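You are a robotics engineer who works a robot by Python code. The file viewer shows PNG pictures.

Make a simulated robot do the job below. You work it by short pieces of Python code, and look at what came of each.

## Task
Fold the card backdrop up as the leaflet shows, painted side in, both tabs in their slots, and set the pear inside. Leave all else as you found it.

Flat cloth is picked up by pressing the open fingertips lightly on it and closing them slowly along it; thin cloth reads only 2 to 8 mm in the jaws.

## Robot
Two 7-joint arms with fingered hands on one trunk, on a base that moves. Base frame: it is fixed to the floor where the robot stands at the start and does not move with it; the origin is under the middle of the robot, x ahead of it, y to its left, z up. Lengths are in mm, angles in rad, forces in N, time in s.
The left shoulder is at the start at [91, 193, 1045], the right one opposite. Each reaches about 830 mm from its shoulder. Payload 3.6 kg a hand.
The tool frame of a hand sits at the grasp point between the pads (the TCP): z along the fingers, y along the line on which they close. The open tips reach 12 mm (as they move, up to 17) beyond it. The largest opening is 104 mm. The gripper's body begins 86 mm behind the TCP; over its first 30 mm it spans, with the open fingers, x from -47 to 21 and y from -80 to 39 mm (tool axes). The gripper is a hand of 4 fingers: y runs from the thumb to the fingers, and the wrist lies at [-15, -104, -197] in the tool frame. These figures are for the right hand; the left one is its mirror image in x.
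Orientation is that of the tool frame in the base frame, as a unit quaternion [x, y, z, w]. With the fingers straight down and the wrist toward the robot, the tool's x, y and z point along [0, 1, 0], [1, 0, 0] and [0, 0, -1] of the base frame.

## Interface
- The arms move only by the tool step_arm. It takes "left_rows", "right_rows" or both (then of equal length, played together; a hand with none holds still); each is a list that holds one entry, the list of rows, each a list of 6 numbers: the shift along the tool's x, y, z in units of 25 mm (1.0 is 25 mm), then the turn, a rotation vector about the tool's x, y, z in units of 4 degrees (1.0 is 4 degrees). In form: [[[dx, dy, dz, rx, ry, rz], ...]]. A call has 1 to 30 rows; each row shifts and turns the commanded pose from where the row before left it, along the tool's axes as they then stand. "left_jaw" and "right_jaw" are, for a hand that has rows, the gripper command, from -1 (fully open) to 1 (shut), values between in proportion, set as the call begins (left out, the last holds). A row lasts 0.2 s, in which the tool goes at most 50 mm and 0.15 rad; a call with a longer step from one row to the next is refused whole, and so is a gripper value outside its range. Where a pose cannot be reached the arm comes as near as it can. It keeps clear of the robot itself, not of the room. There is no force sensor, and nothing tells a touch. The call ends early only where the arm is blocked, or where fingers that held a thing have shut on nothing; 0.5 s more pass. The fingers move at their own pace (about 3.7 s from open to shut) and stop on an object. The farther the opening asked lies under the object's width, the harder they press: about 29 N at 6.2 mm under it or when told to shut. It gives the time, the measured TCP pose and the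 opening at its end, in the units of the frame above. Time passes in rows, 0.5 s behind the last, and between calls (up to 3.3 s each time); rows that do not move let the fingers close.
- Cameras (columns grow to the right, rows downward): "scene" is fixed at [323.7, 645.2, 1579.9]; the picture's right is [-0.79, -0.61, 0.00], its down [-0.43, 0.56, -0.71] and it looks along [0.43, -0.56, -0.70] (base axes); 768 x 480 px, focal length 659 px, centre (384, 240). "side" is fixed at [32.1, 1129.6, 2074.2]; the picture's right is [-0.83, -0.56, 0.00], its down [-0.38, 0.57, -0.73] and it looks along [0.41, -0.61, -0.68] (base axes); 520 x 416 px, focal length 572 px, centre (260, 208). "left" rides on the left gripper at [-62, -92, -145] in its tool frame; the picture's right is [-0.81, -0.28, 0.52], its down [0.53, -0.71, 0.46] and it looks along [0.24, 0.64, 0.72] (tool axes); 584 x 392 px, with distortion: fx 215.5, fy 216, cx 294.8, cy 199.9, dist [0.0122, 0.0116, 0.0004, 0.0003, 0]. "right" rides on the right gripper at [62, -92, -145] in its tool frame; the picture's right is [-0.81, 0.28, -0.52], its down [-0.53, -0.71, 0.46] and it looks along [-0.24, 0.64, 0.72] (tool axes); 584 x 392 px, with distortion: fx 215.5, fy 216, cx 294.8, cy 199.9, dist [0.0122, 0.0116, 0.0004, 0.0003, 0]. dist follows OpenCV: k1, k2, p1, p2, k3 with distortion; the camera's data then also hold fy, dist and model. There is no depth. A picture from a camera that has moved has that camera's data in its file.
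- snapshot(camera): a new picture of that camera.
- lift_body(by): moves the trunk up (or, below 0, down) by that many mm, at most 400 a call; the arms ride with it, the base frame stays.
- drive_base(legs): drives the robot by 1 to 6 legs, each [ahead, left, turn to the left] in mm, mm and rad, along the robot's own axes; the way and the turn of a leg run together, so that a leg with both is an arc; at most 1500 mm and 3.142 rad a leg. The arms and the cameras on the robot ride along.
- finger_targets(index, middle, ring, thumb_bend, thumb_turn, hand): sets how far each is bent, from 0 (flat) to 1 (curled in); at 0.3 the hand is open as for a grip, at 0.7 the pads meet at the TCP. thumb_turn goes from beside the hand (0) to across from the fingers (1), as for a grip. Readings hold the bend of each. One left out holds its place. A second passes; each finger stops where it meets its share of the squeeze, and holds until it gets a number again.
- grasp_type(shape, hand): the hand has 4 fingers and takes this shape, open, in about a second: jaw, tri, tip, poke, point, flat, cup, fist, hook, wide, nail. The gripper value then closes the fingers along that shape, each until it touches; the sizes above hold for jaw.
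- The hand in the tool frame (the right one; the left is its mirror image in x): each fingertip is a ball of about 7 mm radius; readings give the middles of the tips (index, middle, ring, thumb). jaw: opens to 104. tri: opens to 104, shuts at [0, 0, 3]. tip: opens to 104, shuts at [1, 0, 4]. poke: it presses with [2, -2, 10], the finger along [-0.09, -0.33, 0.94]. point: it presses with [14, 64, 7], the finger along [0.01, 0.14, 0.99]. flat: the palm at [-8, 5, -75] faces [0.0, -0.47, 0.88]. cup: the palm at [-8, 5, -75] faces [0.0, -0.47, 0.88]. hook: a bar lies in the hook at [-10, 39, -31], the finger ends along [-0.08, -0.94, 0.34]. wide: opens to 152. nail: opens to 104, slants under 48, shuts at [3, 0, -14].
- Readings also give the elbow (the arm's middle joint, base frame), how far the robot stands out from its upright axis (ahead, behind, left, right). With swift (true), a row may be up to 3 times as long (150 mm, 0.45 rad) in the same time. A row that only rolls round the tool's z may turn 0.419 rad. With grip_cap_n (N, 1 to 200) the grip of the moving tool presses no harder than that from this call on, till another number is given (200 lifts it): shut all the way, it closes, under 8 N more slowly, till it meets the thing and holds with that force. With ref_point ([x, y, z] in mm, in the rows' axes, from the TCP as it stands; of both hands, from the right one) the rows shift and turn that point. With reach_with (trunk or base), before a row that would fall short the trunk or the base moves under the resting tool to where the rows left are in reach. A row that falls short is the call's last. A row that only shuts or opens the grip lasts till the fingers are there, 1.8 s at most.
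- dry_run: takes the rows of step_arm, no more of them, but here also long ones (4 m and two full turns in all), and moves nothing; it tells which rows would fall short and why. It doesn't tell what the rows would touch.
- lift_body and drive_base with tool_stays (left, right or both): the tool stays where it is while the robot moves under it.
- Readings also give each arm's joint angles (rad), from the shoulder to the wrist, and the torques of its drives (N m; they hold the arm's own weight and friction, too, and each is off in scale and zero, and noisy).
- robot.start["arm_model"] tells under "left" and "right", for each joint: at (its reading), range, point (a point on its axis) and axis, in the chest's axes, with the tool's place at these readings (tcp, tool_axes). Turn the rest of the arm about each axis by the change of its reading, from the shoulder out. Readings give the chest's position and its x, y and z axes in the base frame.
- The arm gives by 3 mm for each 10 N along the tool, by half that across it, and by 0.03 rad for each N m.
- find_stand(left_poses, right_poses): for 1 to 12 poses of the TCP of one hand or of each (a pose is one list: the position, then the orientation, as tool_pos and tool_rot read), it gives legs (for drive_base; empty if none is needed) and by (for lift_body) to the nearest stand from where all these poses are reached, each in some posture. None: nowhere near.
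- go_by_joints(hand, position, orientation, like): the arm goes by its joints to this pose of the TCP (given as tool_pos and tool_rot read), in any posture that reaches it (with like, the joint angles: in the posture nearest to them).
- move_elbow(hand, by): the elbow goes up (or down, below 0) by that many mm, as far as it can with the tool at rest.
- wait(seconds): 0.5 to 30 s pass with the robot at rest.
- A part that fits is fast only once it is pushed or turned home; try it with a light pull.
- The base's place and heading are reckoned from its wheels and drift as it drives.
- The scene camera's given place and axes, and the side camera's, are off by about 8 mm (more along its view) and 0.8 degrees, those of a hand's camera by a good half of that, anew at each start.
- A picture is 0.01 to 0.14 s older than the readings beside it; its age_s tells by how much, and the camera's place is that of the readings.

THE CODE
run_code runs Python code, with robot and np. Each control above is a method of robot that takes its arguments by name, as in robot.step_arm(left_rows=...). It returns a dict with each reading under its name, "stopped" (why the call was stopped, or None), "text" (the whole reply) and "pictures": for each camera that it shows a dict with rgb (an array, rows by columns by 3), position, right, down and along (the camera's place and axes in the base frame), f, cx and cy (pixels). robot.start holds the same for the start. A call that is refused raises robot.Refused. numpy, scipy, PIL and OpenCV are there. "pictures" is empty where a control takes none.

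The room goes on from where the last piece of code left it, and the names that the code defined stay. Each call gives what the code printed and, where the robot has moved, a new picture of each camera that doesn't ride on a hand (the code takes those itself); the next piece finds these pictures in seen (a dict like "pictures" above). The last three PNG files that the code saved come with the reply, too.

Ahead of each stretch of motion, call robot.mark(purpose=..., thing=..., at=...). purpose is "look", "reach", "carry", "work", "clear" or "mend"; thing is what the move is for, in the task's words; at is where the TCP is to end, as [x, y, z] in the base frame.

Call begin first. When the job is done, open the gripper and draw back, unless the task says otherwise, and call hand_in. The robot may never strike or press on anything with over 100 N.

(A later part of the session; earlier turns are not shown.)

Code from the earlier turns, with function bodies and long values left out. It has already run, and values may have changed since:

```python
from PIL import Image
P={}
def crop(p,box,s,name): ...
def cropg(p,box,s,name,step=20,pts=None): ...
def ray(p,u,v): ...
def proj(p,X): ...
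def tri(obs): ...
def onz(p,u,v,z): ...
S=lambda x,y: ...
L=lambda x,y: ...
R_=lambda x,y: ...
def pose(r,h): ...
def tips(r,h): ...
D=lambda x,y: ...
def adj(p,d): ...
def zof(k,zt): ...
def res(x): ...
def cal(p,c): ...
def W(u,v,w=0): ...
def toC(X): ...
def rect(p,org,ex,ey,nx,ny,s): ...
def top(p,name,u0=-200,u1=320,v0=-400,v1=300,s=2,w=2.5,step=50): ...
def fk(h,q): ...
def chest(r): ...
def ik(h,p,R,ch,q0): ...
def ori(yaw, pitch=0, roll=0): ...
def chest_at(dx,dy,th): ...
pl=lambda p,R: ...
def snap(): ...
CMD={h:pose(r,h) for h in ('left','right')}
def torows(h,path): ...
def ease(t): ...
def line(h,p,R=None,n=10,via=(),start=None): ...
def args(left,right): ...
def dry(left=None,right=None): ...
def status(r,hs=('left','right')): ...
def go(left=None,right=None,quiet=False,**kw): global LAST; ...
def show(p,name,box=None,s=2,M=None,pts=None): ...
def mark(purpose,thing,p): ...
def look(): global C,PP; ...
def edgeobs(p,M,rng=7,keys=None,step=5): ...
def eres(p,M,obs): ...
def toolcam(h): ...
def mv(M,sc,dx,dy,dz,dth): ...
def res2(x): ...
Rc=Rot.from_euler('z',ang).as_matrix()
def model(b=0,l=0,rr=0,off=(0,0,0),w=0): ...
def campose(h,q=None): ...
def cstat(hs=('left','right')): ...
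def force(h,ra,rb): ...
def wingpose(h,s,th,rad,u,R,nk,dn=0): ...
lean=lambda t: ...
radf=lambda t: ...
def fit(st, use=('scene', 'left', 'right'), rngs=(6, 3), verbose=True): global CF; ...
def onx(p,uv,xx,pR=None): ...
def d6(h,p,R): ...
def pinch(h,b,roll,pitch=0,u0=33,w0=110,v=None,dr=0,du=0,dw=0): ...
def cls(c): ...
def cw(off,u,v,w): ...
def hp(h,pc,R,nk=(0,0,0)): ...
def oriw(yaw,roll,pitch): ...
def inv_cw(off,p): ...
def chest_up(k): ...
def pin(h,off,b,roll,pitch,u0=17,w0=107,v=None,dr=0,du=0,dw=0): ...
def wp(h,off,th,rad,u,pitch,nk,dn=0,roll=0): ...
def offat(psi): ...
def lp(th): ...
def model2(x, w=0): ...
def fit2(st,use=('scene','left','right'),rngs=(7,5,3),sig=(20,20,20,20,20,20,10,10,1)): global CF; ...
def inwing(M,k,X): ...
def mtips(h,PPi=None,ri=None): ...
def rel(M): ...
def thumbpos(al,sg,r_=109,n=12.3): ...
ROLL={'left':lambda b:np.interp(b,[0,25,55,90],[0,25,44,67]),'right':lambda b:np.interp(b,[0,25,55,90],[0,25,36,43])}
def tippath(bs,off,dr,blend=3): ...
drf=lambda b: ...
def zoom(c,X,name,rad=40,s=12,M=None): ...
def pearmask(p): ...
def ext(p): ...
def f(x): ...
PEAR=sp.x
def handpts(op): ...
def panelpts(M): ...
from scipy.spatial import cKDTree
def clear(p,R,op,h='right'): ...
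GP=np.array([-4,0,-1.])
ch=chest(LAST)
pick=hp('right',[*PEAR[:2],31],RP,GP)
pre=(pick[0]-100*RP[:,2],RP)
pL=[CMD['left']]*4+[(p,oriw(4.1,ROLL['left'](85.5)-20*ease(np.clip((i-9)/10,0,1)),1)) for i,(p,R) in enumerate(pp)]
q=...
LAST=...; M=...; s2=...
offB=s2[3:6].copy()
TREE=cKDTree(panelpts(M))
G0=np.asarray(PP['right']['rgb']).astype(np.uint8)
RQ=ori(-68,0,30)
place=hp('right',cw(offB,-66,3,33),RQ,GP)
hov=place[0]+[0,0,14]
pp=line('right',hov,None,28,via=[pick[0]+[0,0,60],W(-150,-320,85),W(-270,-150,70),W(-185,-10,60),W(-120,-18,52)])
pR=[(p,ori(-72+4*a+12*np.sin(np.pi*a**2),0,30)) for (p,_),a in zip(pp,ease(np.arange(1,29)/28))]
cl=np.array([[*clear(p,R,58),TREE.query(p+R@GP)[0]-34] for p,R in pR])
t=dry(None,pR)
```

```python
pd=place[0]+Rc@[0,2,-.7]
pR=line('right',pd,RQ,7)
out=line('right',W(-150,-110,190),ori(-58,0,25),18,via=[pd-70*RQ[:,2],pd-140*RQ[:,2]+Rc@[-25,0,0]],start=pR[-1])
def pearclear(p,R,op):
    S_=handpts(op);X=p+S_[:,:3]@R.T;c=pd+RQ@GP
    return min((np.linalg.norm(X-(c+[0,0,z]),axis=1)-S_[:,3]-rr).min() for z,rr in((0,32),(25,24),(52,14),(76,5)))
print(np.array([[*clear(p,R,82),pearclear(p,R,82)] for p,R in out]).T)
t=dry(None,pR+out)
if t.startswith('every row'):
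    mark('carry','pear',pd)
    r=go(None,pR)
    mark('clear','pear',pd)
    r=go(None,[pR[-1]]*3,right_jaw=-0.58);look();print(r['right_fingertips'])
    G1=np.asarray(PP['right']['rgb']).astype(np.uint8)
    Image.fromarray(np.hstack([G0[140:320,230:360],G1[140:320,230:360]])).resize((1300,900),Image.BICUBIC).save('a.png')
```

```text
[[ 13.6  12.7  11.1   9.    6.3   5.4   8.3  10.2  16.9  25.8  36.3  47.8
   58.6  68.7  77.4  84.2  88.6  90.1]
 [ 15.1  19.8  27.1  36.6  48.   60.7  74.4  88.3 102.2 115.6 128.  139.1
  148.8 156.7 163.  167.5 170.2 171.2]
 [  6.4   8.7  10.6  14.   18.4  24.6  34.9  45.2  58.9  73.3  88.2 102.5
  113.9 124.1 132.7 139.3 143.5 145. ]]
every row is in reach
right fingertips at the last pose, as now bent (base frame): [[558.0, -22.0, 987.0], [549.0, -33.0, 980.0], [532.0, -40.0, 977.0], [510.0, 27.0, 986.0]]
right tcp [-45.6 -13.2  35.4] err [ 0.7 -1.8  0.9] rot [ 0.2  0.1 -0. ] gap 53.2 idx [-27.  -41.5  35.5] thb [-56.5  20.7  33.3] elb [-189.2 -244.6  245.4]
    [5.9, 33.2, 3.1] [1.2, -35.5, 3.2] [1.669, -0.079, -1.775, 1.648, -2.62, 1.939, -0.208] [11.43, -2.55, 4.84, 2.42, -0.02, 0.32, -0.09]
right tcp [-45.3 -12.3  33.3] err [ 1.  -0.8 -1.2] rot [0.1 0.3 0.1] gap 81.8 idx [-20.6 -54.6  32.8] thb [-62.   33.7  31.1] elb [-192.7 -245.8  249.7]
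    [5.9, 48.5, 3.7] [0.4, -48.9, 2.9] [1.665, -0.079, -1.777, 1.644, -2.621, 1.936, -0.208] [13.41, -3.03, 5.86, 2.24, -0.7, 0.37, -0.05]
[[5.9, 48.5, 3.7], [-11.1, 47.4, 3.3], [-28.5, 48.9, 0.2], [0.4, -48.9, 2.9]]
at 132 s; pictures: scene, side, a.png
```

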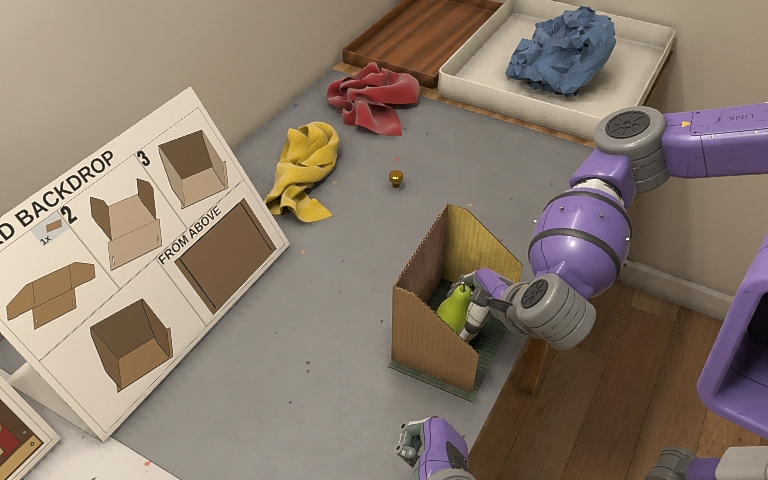

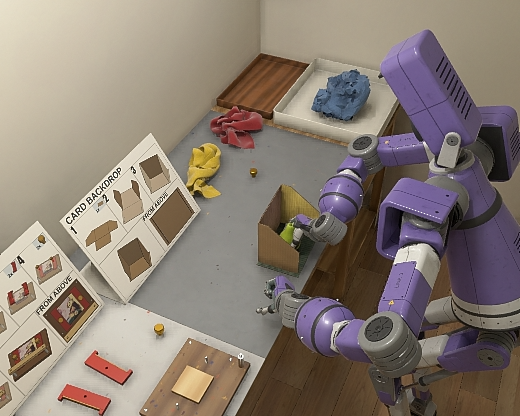

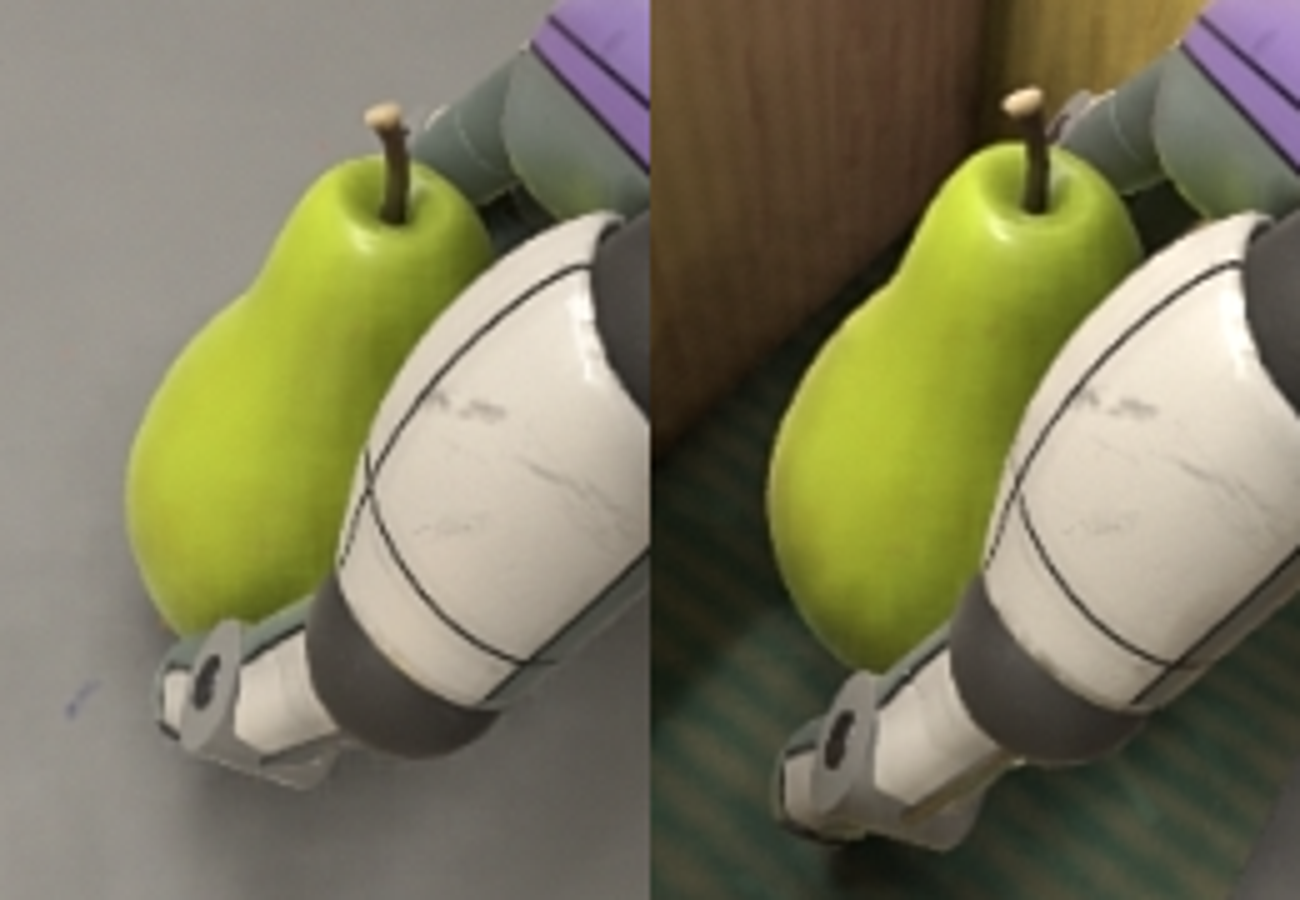

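```python
out=line('right',W(-155,-115,195),ori(-58,0,25),18,via=[pd+Rc@[-42,-2,55],pd+Rc@[-105,5,125]])
cl=np.array([[*clear(p,R,82),pearclear(p,R,82)] for p,R in out]);print(cl.T)
t=dry(None,out)
if t.startswith('every row') and cl.min()>5:
    mark('clear','pear',out[-1][0])
    r=go(None,out);look()
    s2=fit2(s2);M=model2(s2)
    show(C['right'],'a.png',None,2)
    show(C['scene'],'b.png',(370,190,540,410),5)
    A=np.asarray(P['scene']['rgb']).astype(float);B=np.asarray(PP['scene']['rgb']).astype(float)
    Image.fromarray(np.clip(np.abs(A-B)*3,0,255).astype(np.uint8)).resize((1152,720)).save('c.png')
```

```text
[[ 13.9  13.8  13.7  13.7  13.3  14.9  20.3  23.4  32.7  40.2  48.7  57.9
   67.2  76.   84.4  91.6  96.7  98.6]
 [ 14.9  19.2  26.1  35.2  46.3  59.   72.9  87.5 102.2 116.5 129.9 141.9
  152.3 160.9 167.6 172.4 175.2 176.2]
 [  6.7   8.2   7.6   9.1  10.8  15.9  25.4  36.4  51.5  66.5  83.  100.
  116.6 131.9 140.2 147.  151.5 153.2]]
every row is in reach
right fingertips at the last pose, as now bent (base frame): [[565.0, -39.0, 992.0], [553.0, -49.0, 986.0], [540.0, -60.0, 982.0], [498.0, 32.0, 991.0]]
right tcp [-155.3 -117.   194.5] err [-0.3 -2.  -0.5] rot [ 0.  -0.1 -0.3] gap 81.7 idx [-124.  -154.7  193.7] thb [-179.7  -74.6  192. ] elb [-199.8 -323.9  489.1]
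    [5.9, 48.5, 3.7] [0.4, -48.9, 2.9] [2.485, 0.173, -1.864, 2.456, -1.852, 1.773, 0.129] [11.43, 1.6, 5.07, -0.98, -0.37, 0.65, -0.05]
fit [90.27, 90.53, 89.83, 16.22, -18.34, 2.6, 0.14, -1.58, 0.77] sd [0.24, 0.26, 0.21, 0.74, 0.93, 0.12, 0.13, 0.85, 0.26] {'scene': {'floor': 61, 'back': 0, 'wingL': 68, 'wingR': 58}, 'left': {'floor': 75, 'back': 3, 'wingL': 29, 'wingR': 51}, 'right': {'floor': 44, 'back': 0, 'wingL': 13, 'wingR': 80}} 0.127
at 136 s; pictures: scene, side, a.png, b.png, c.png
```

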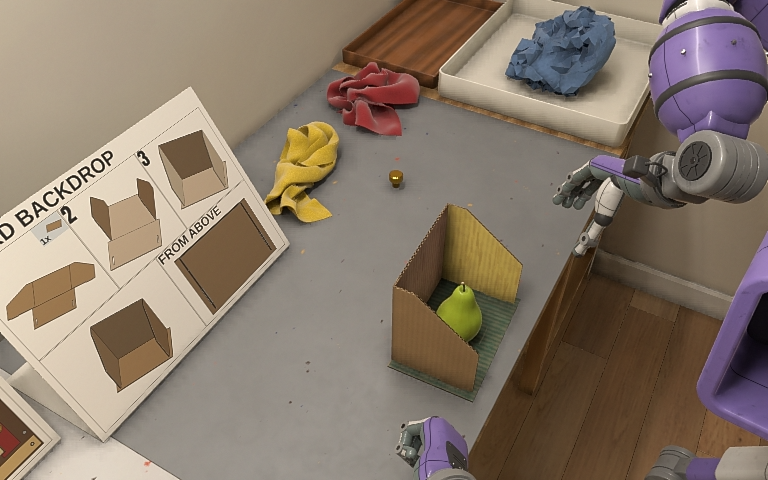

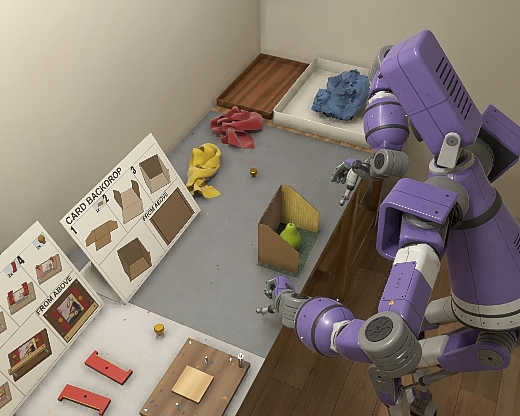

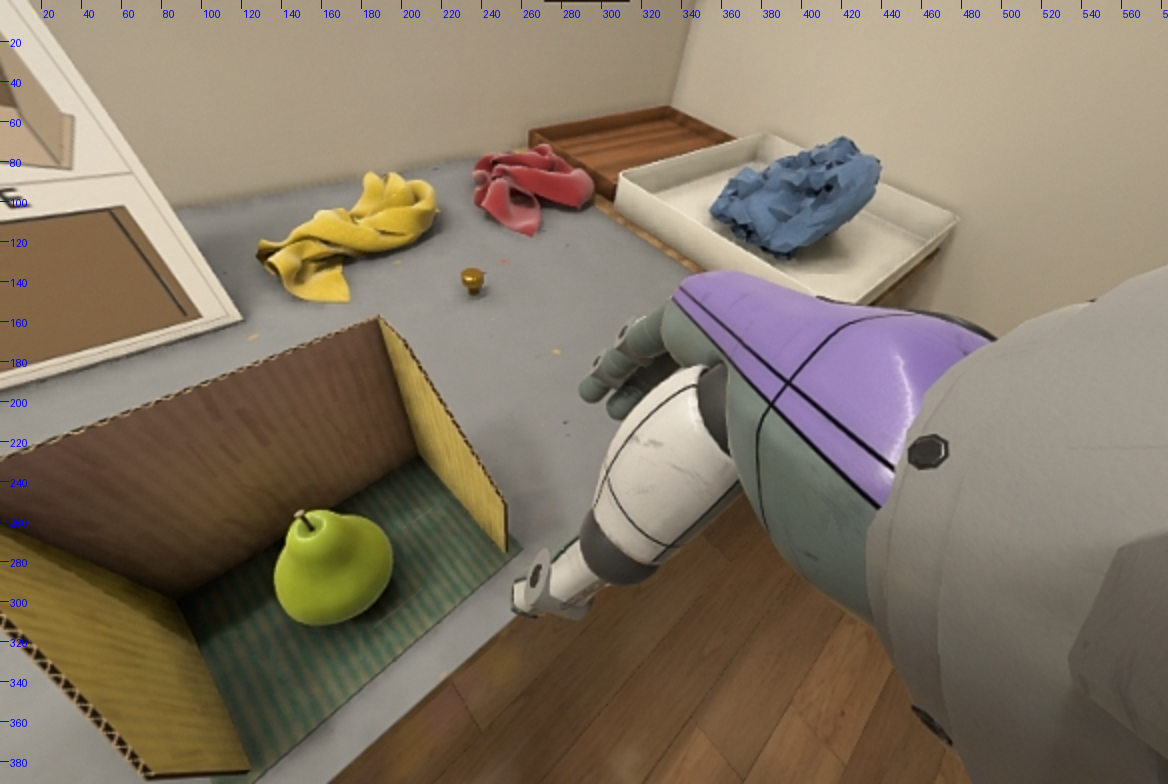

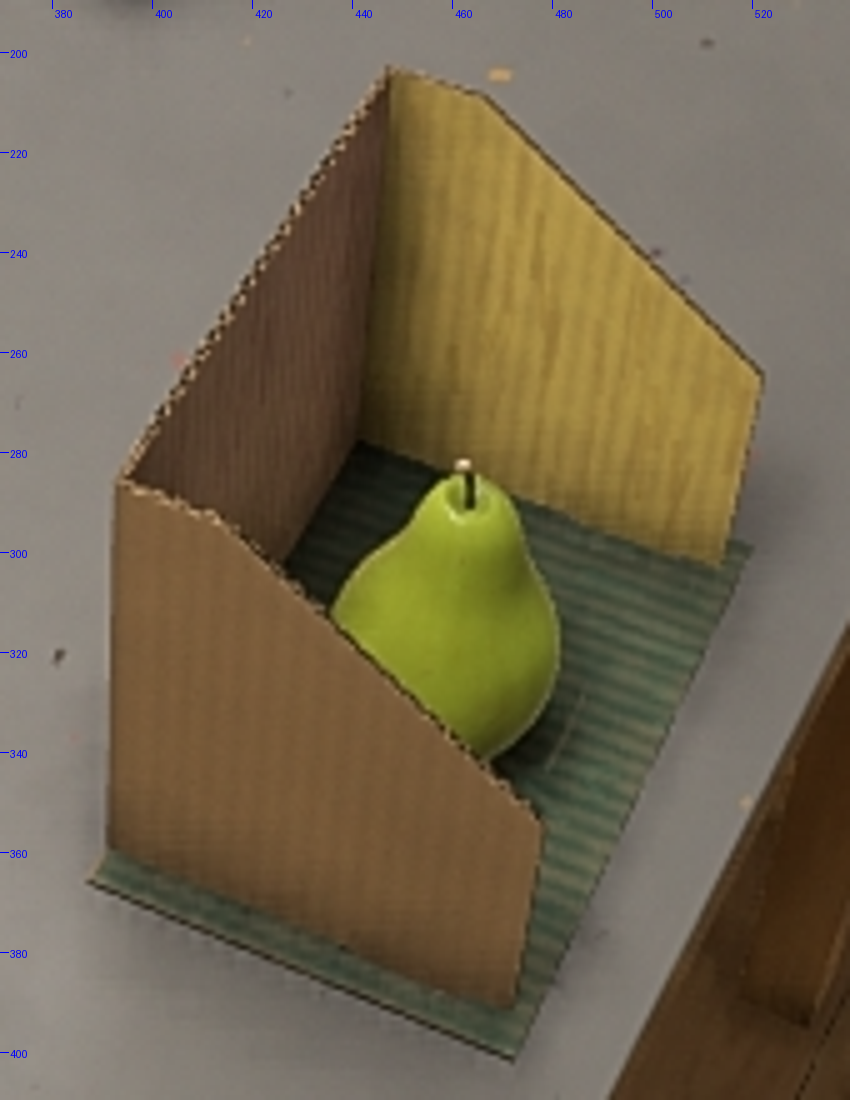

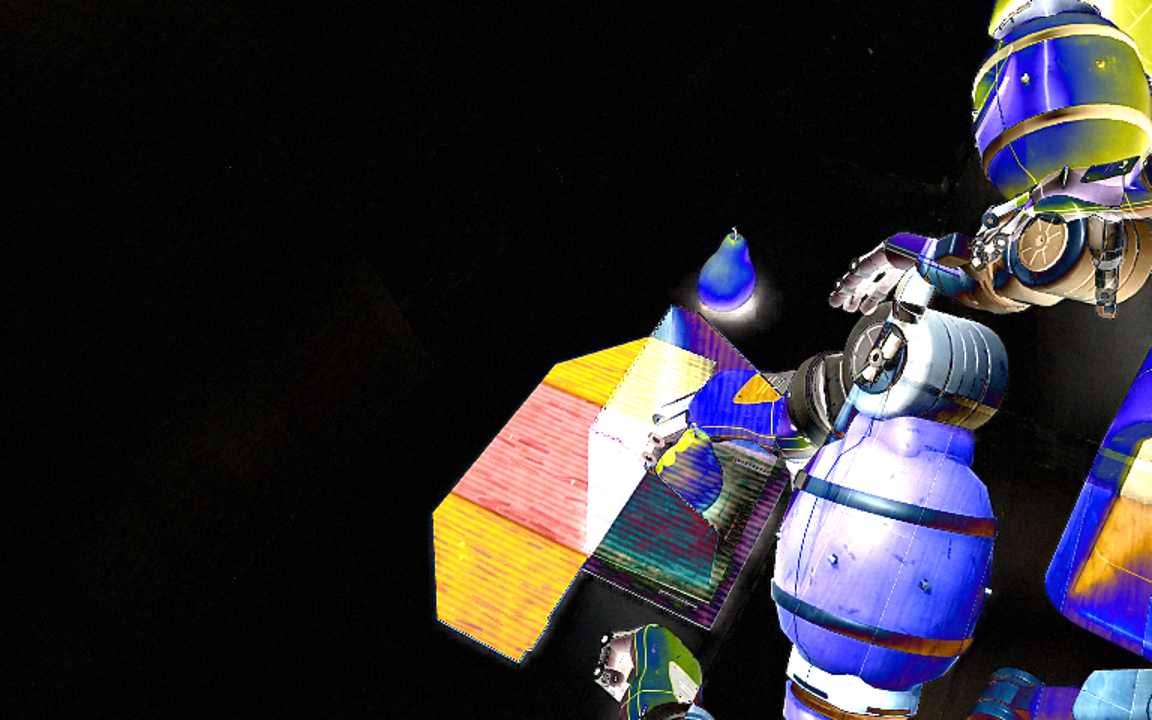

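Request:
hand_in()

```text
Handed in.
```

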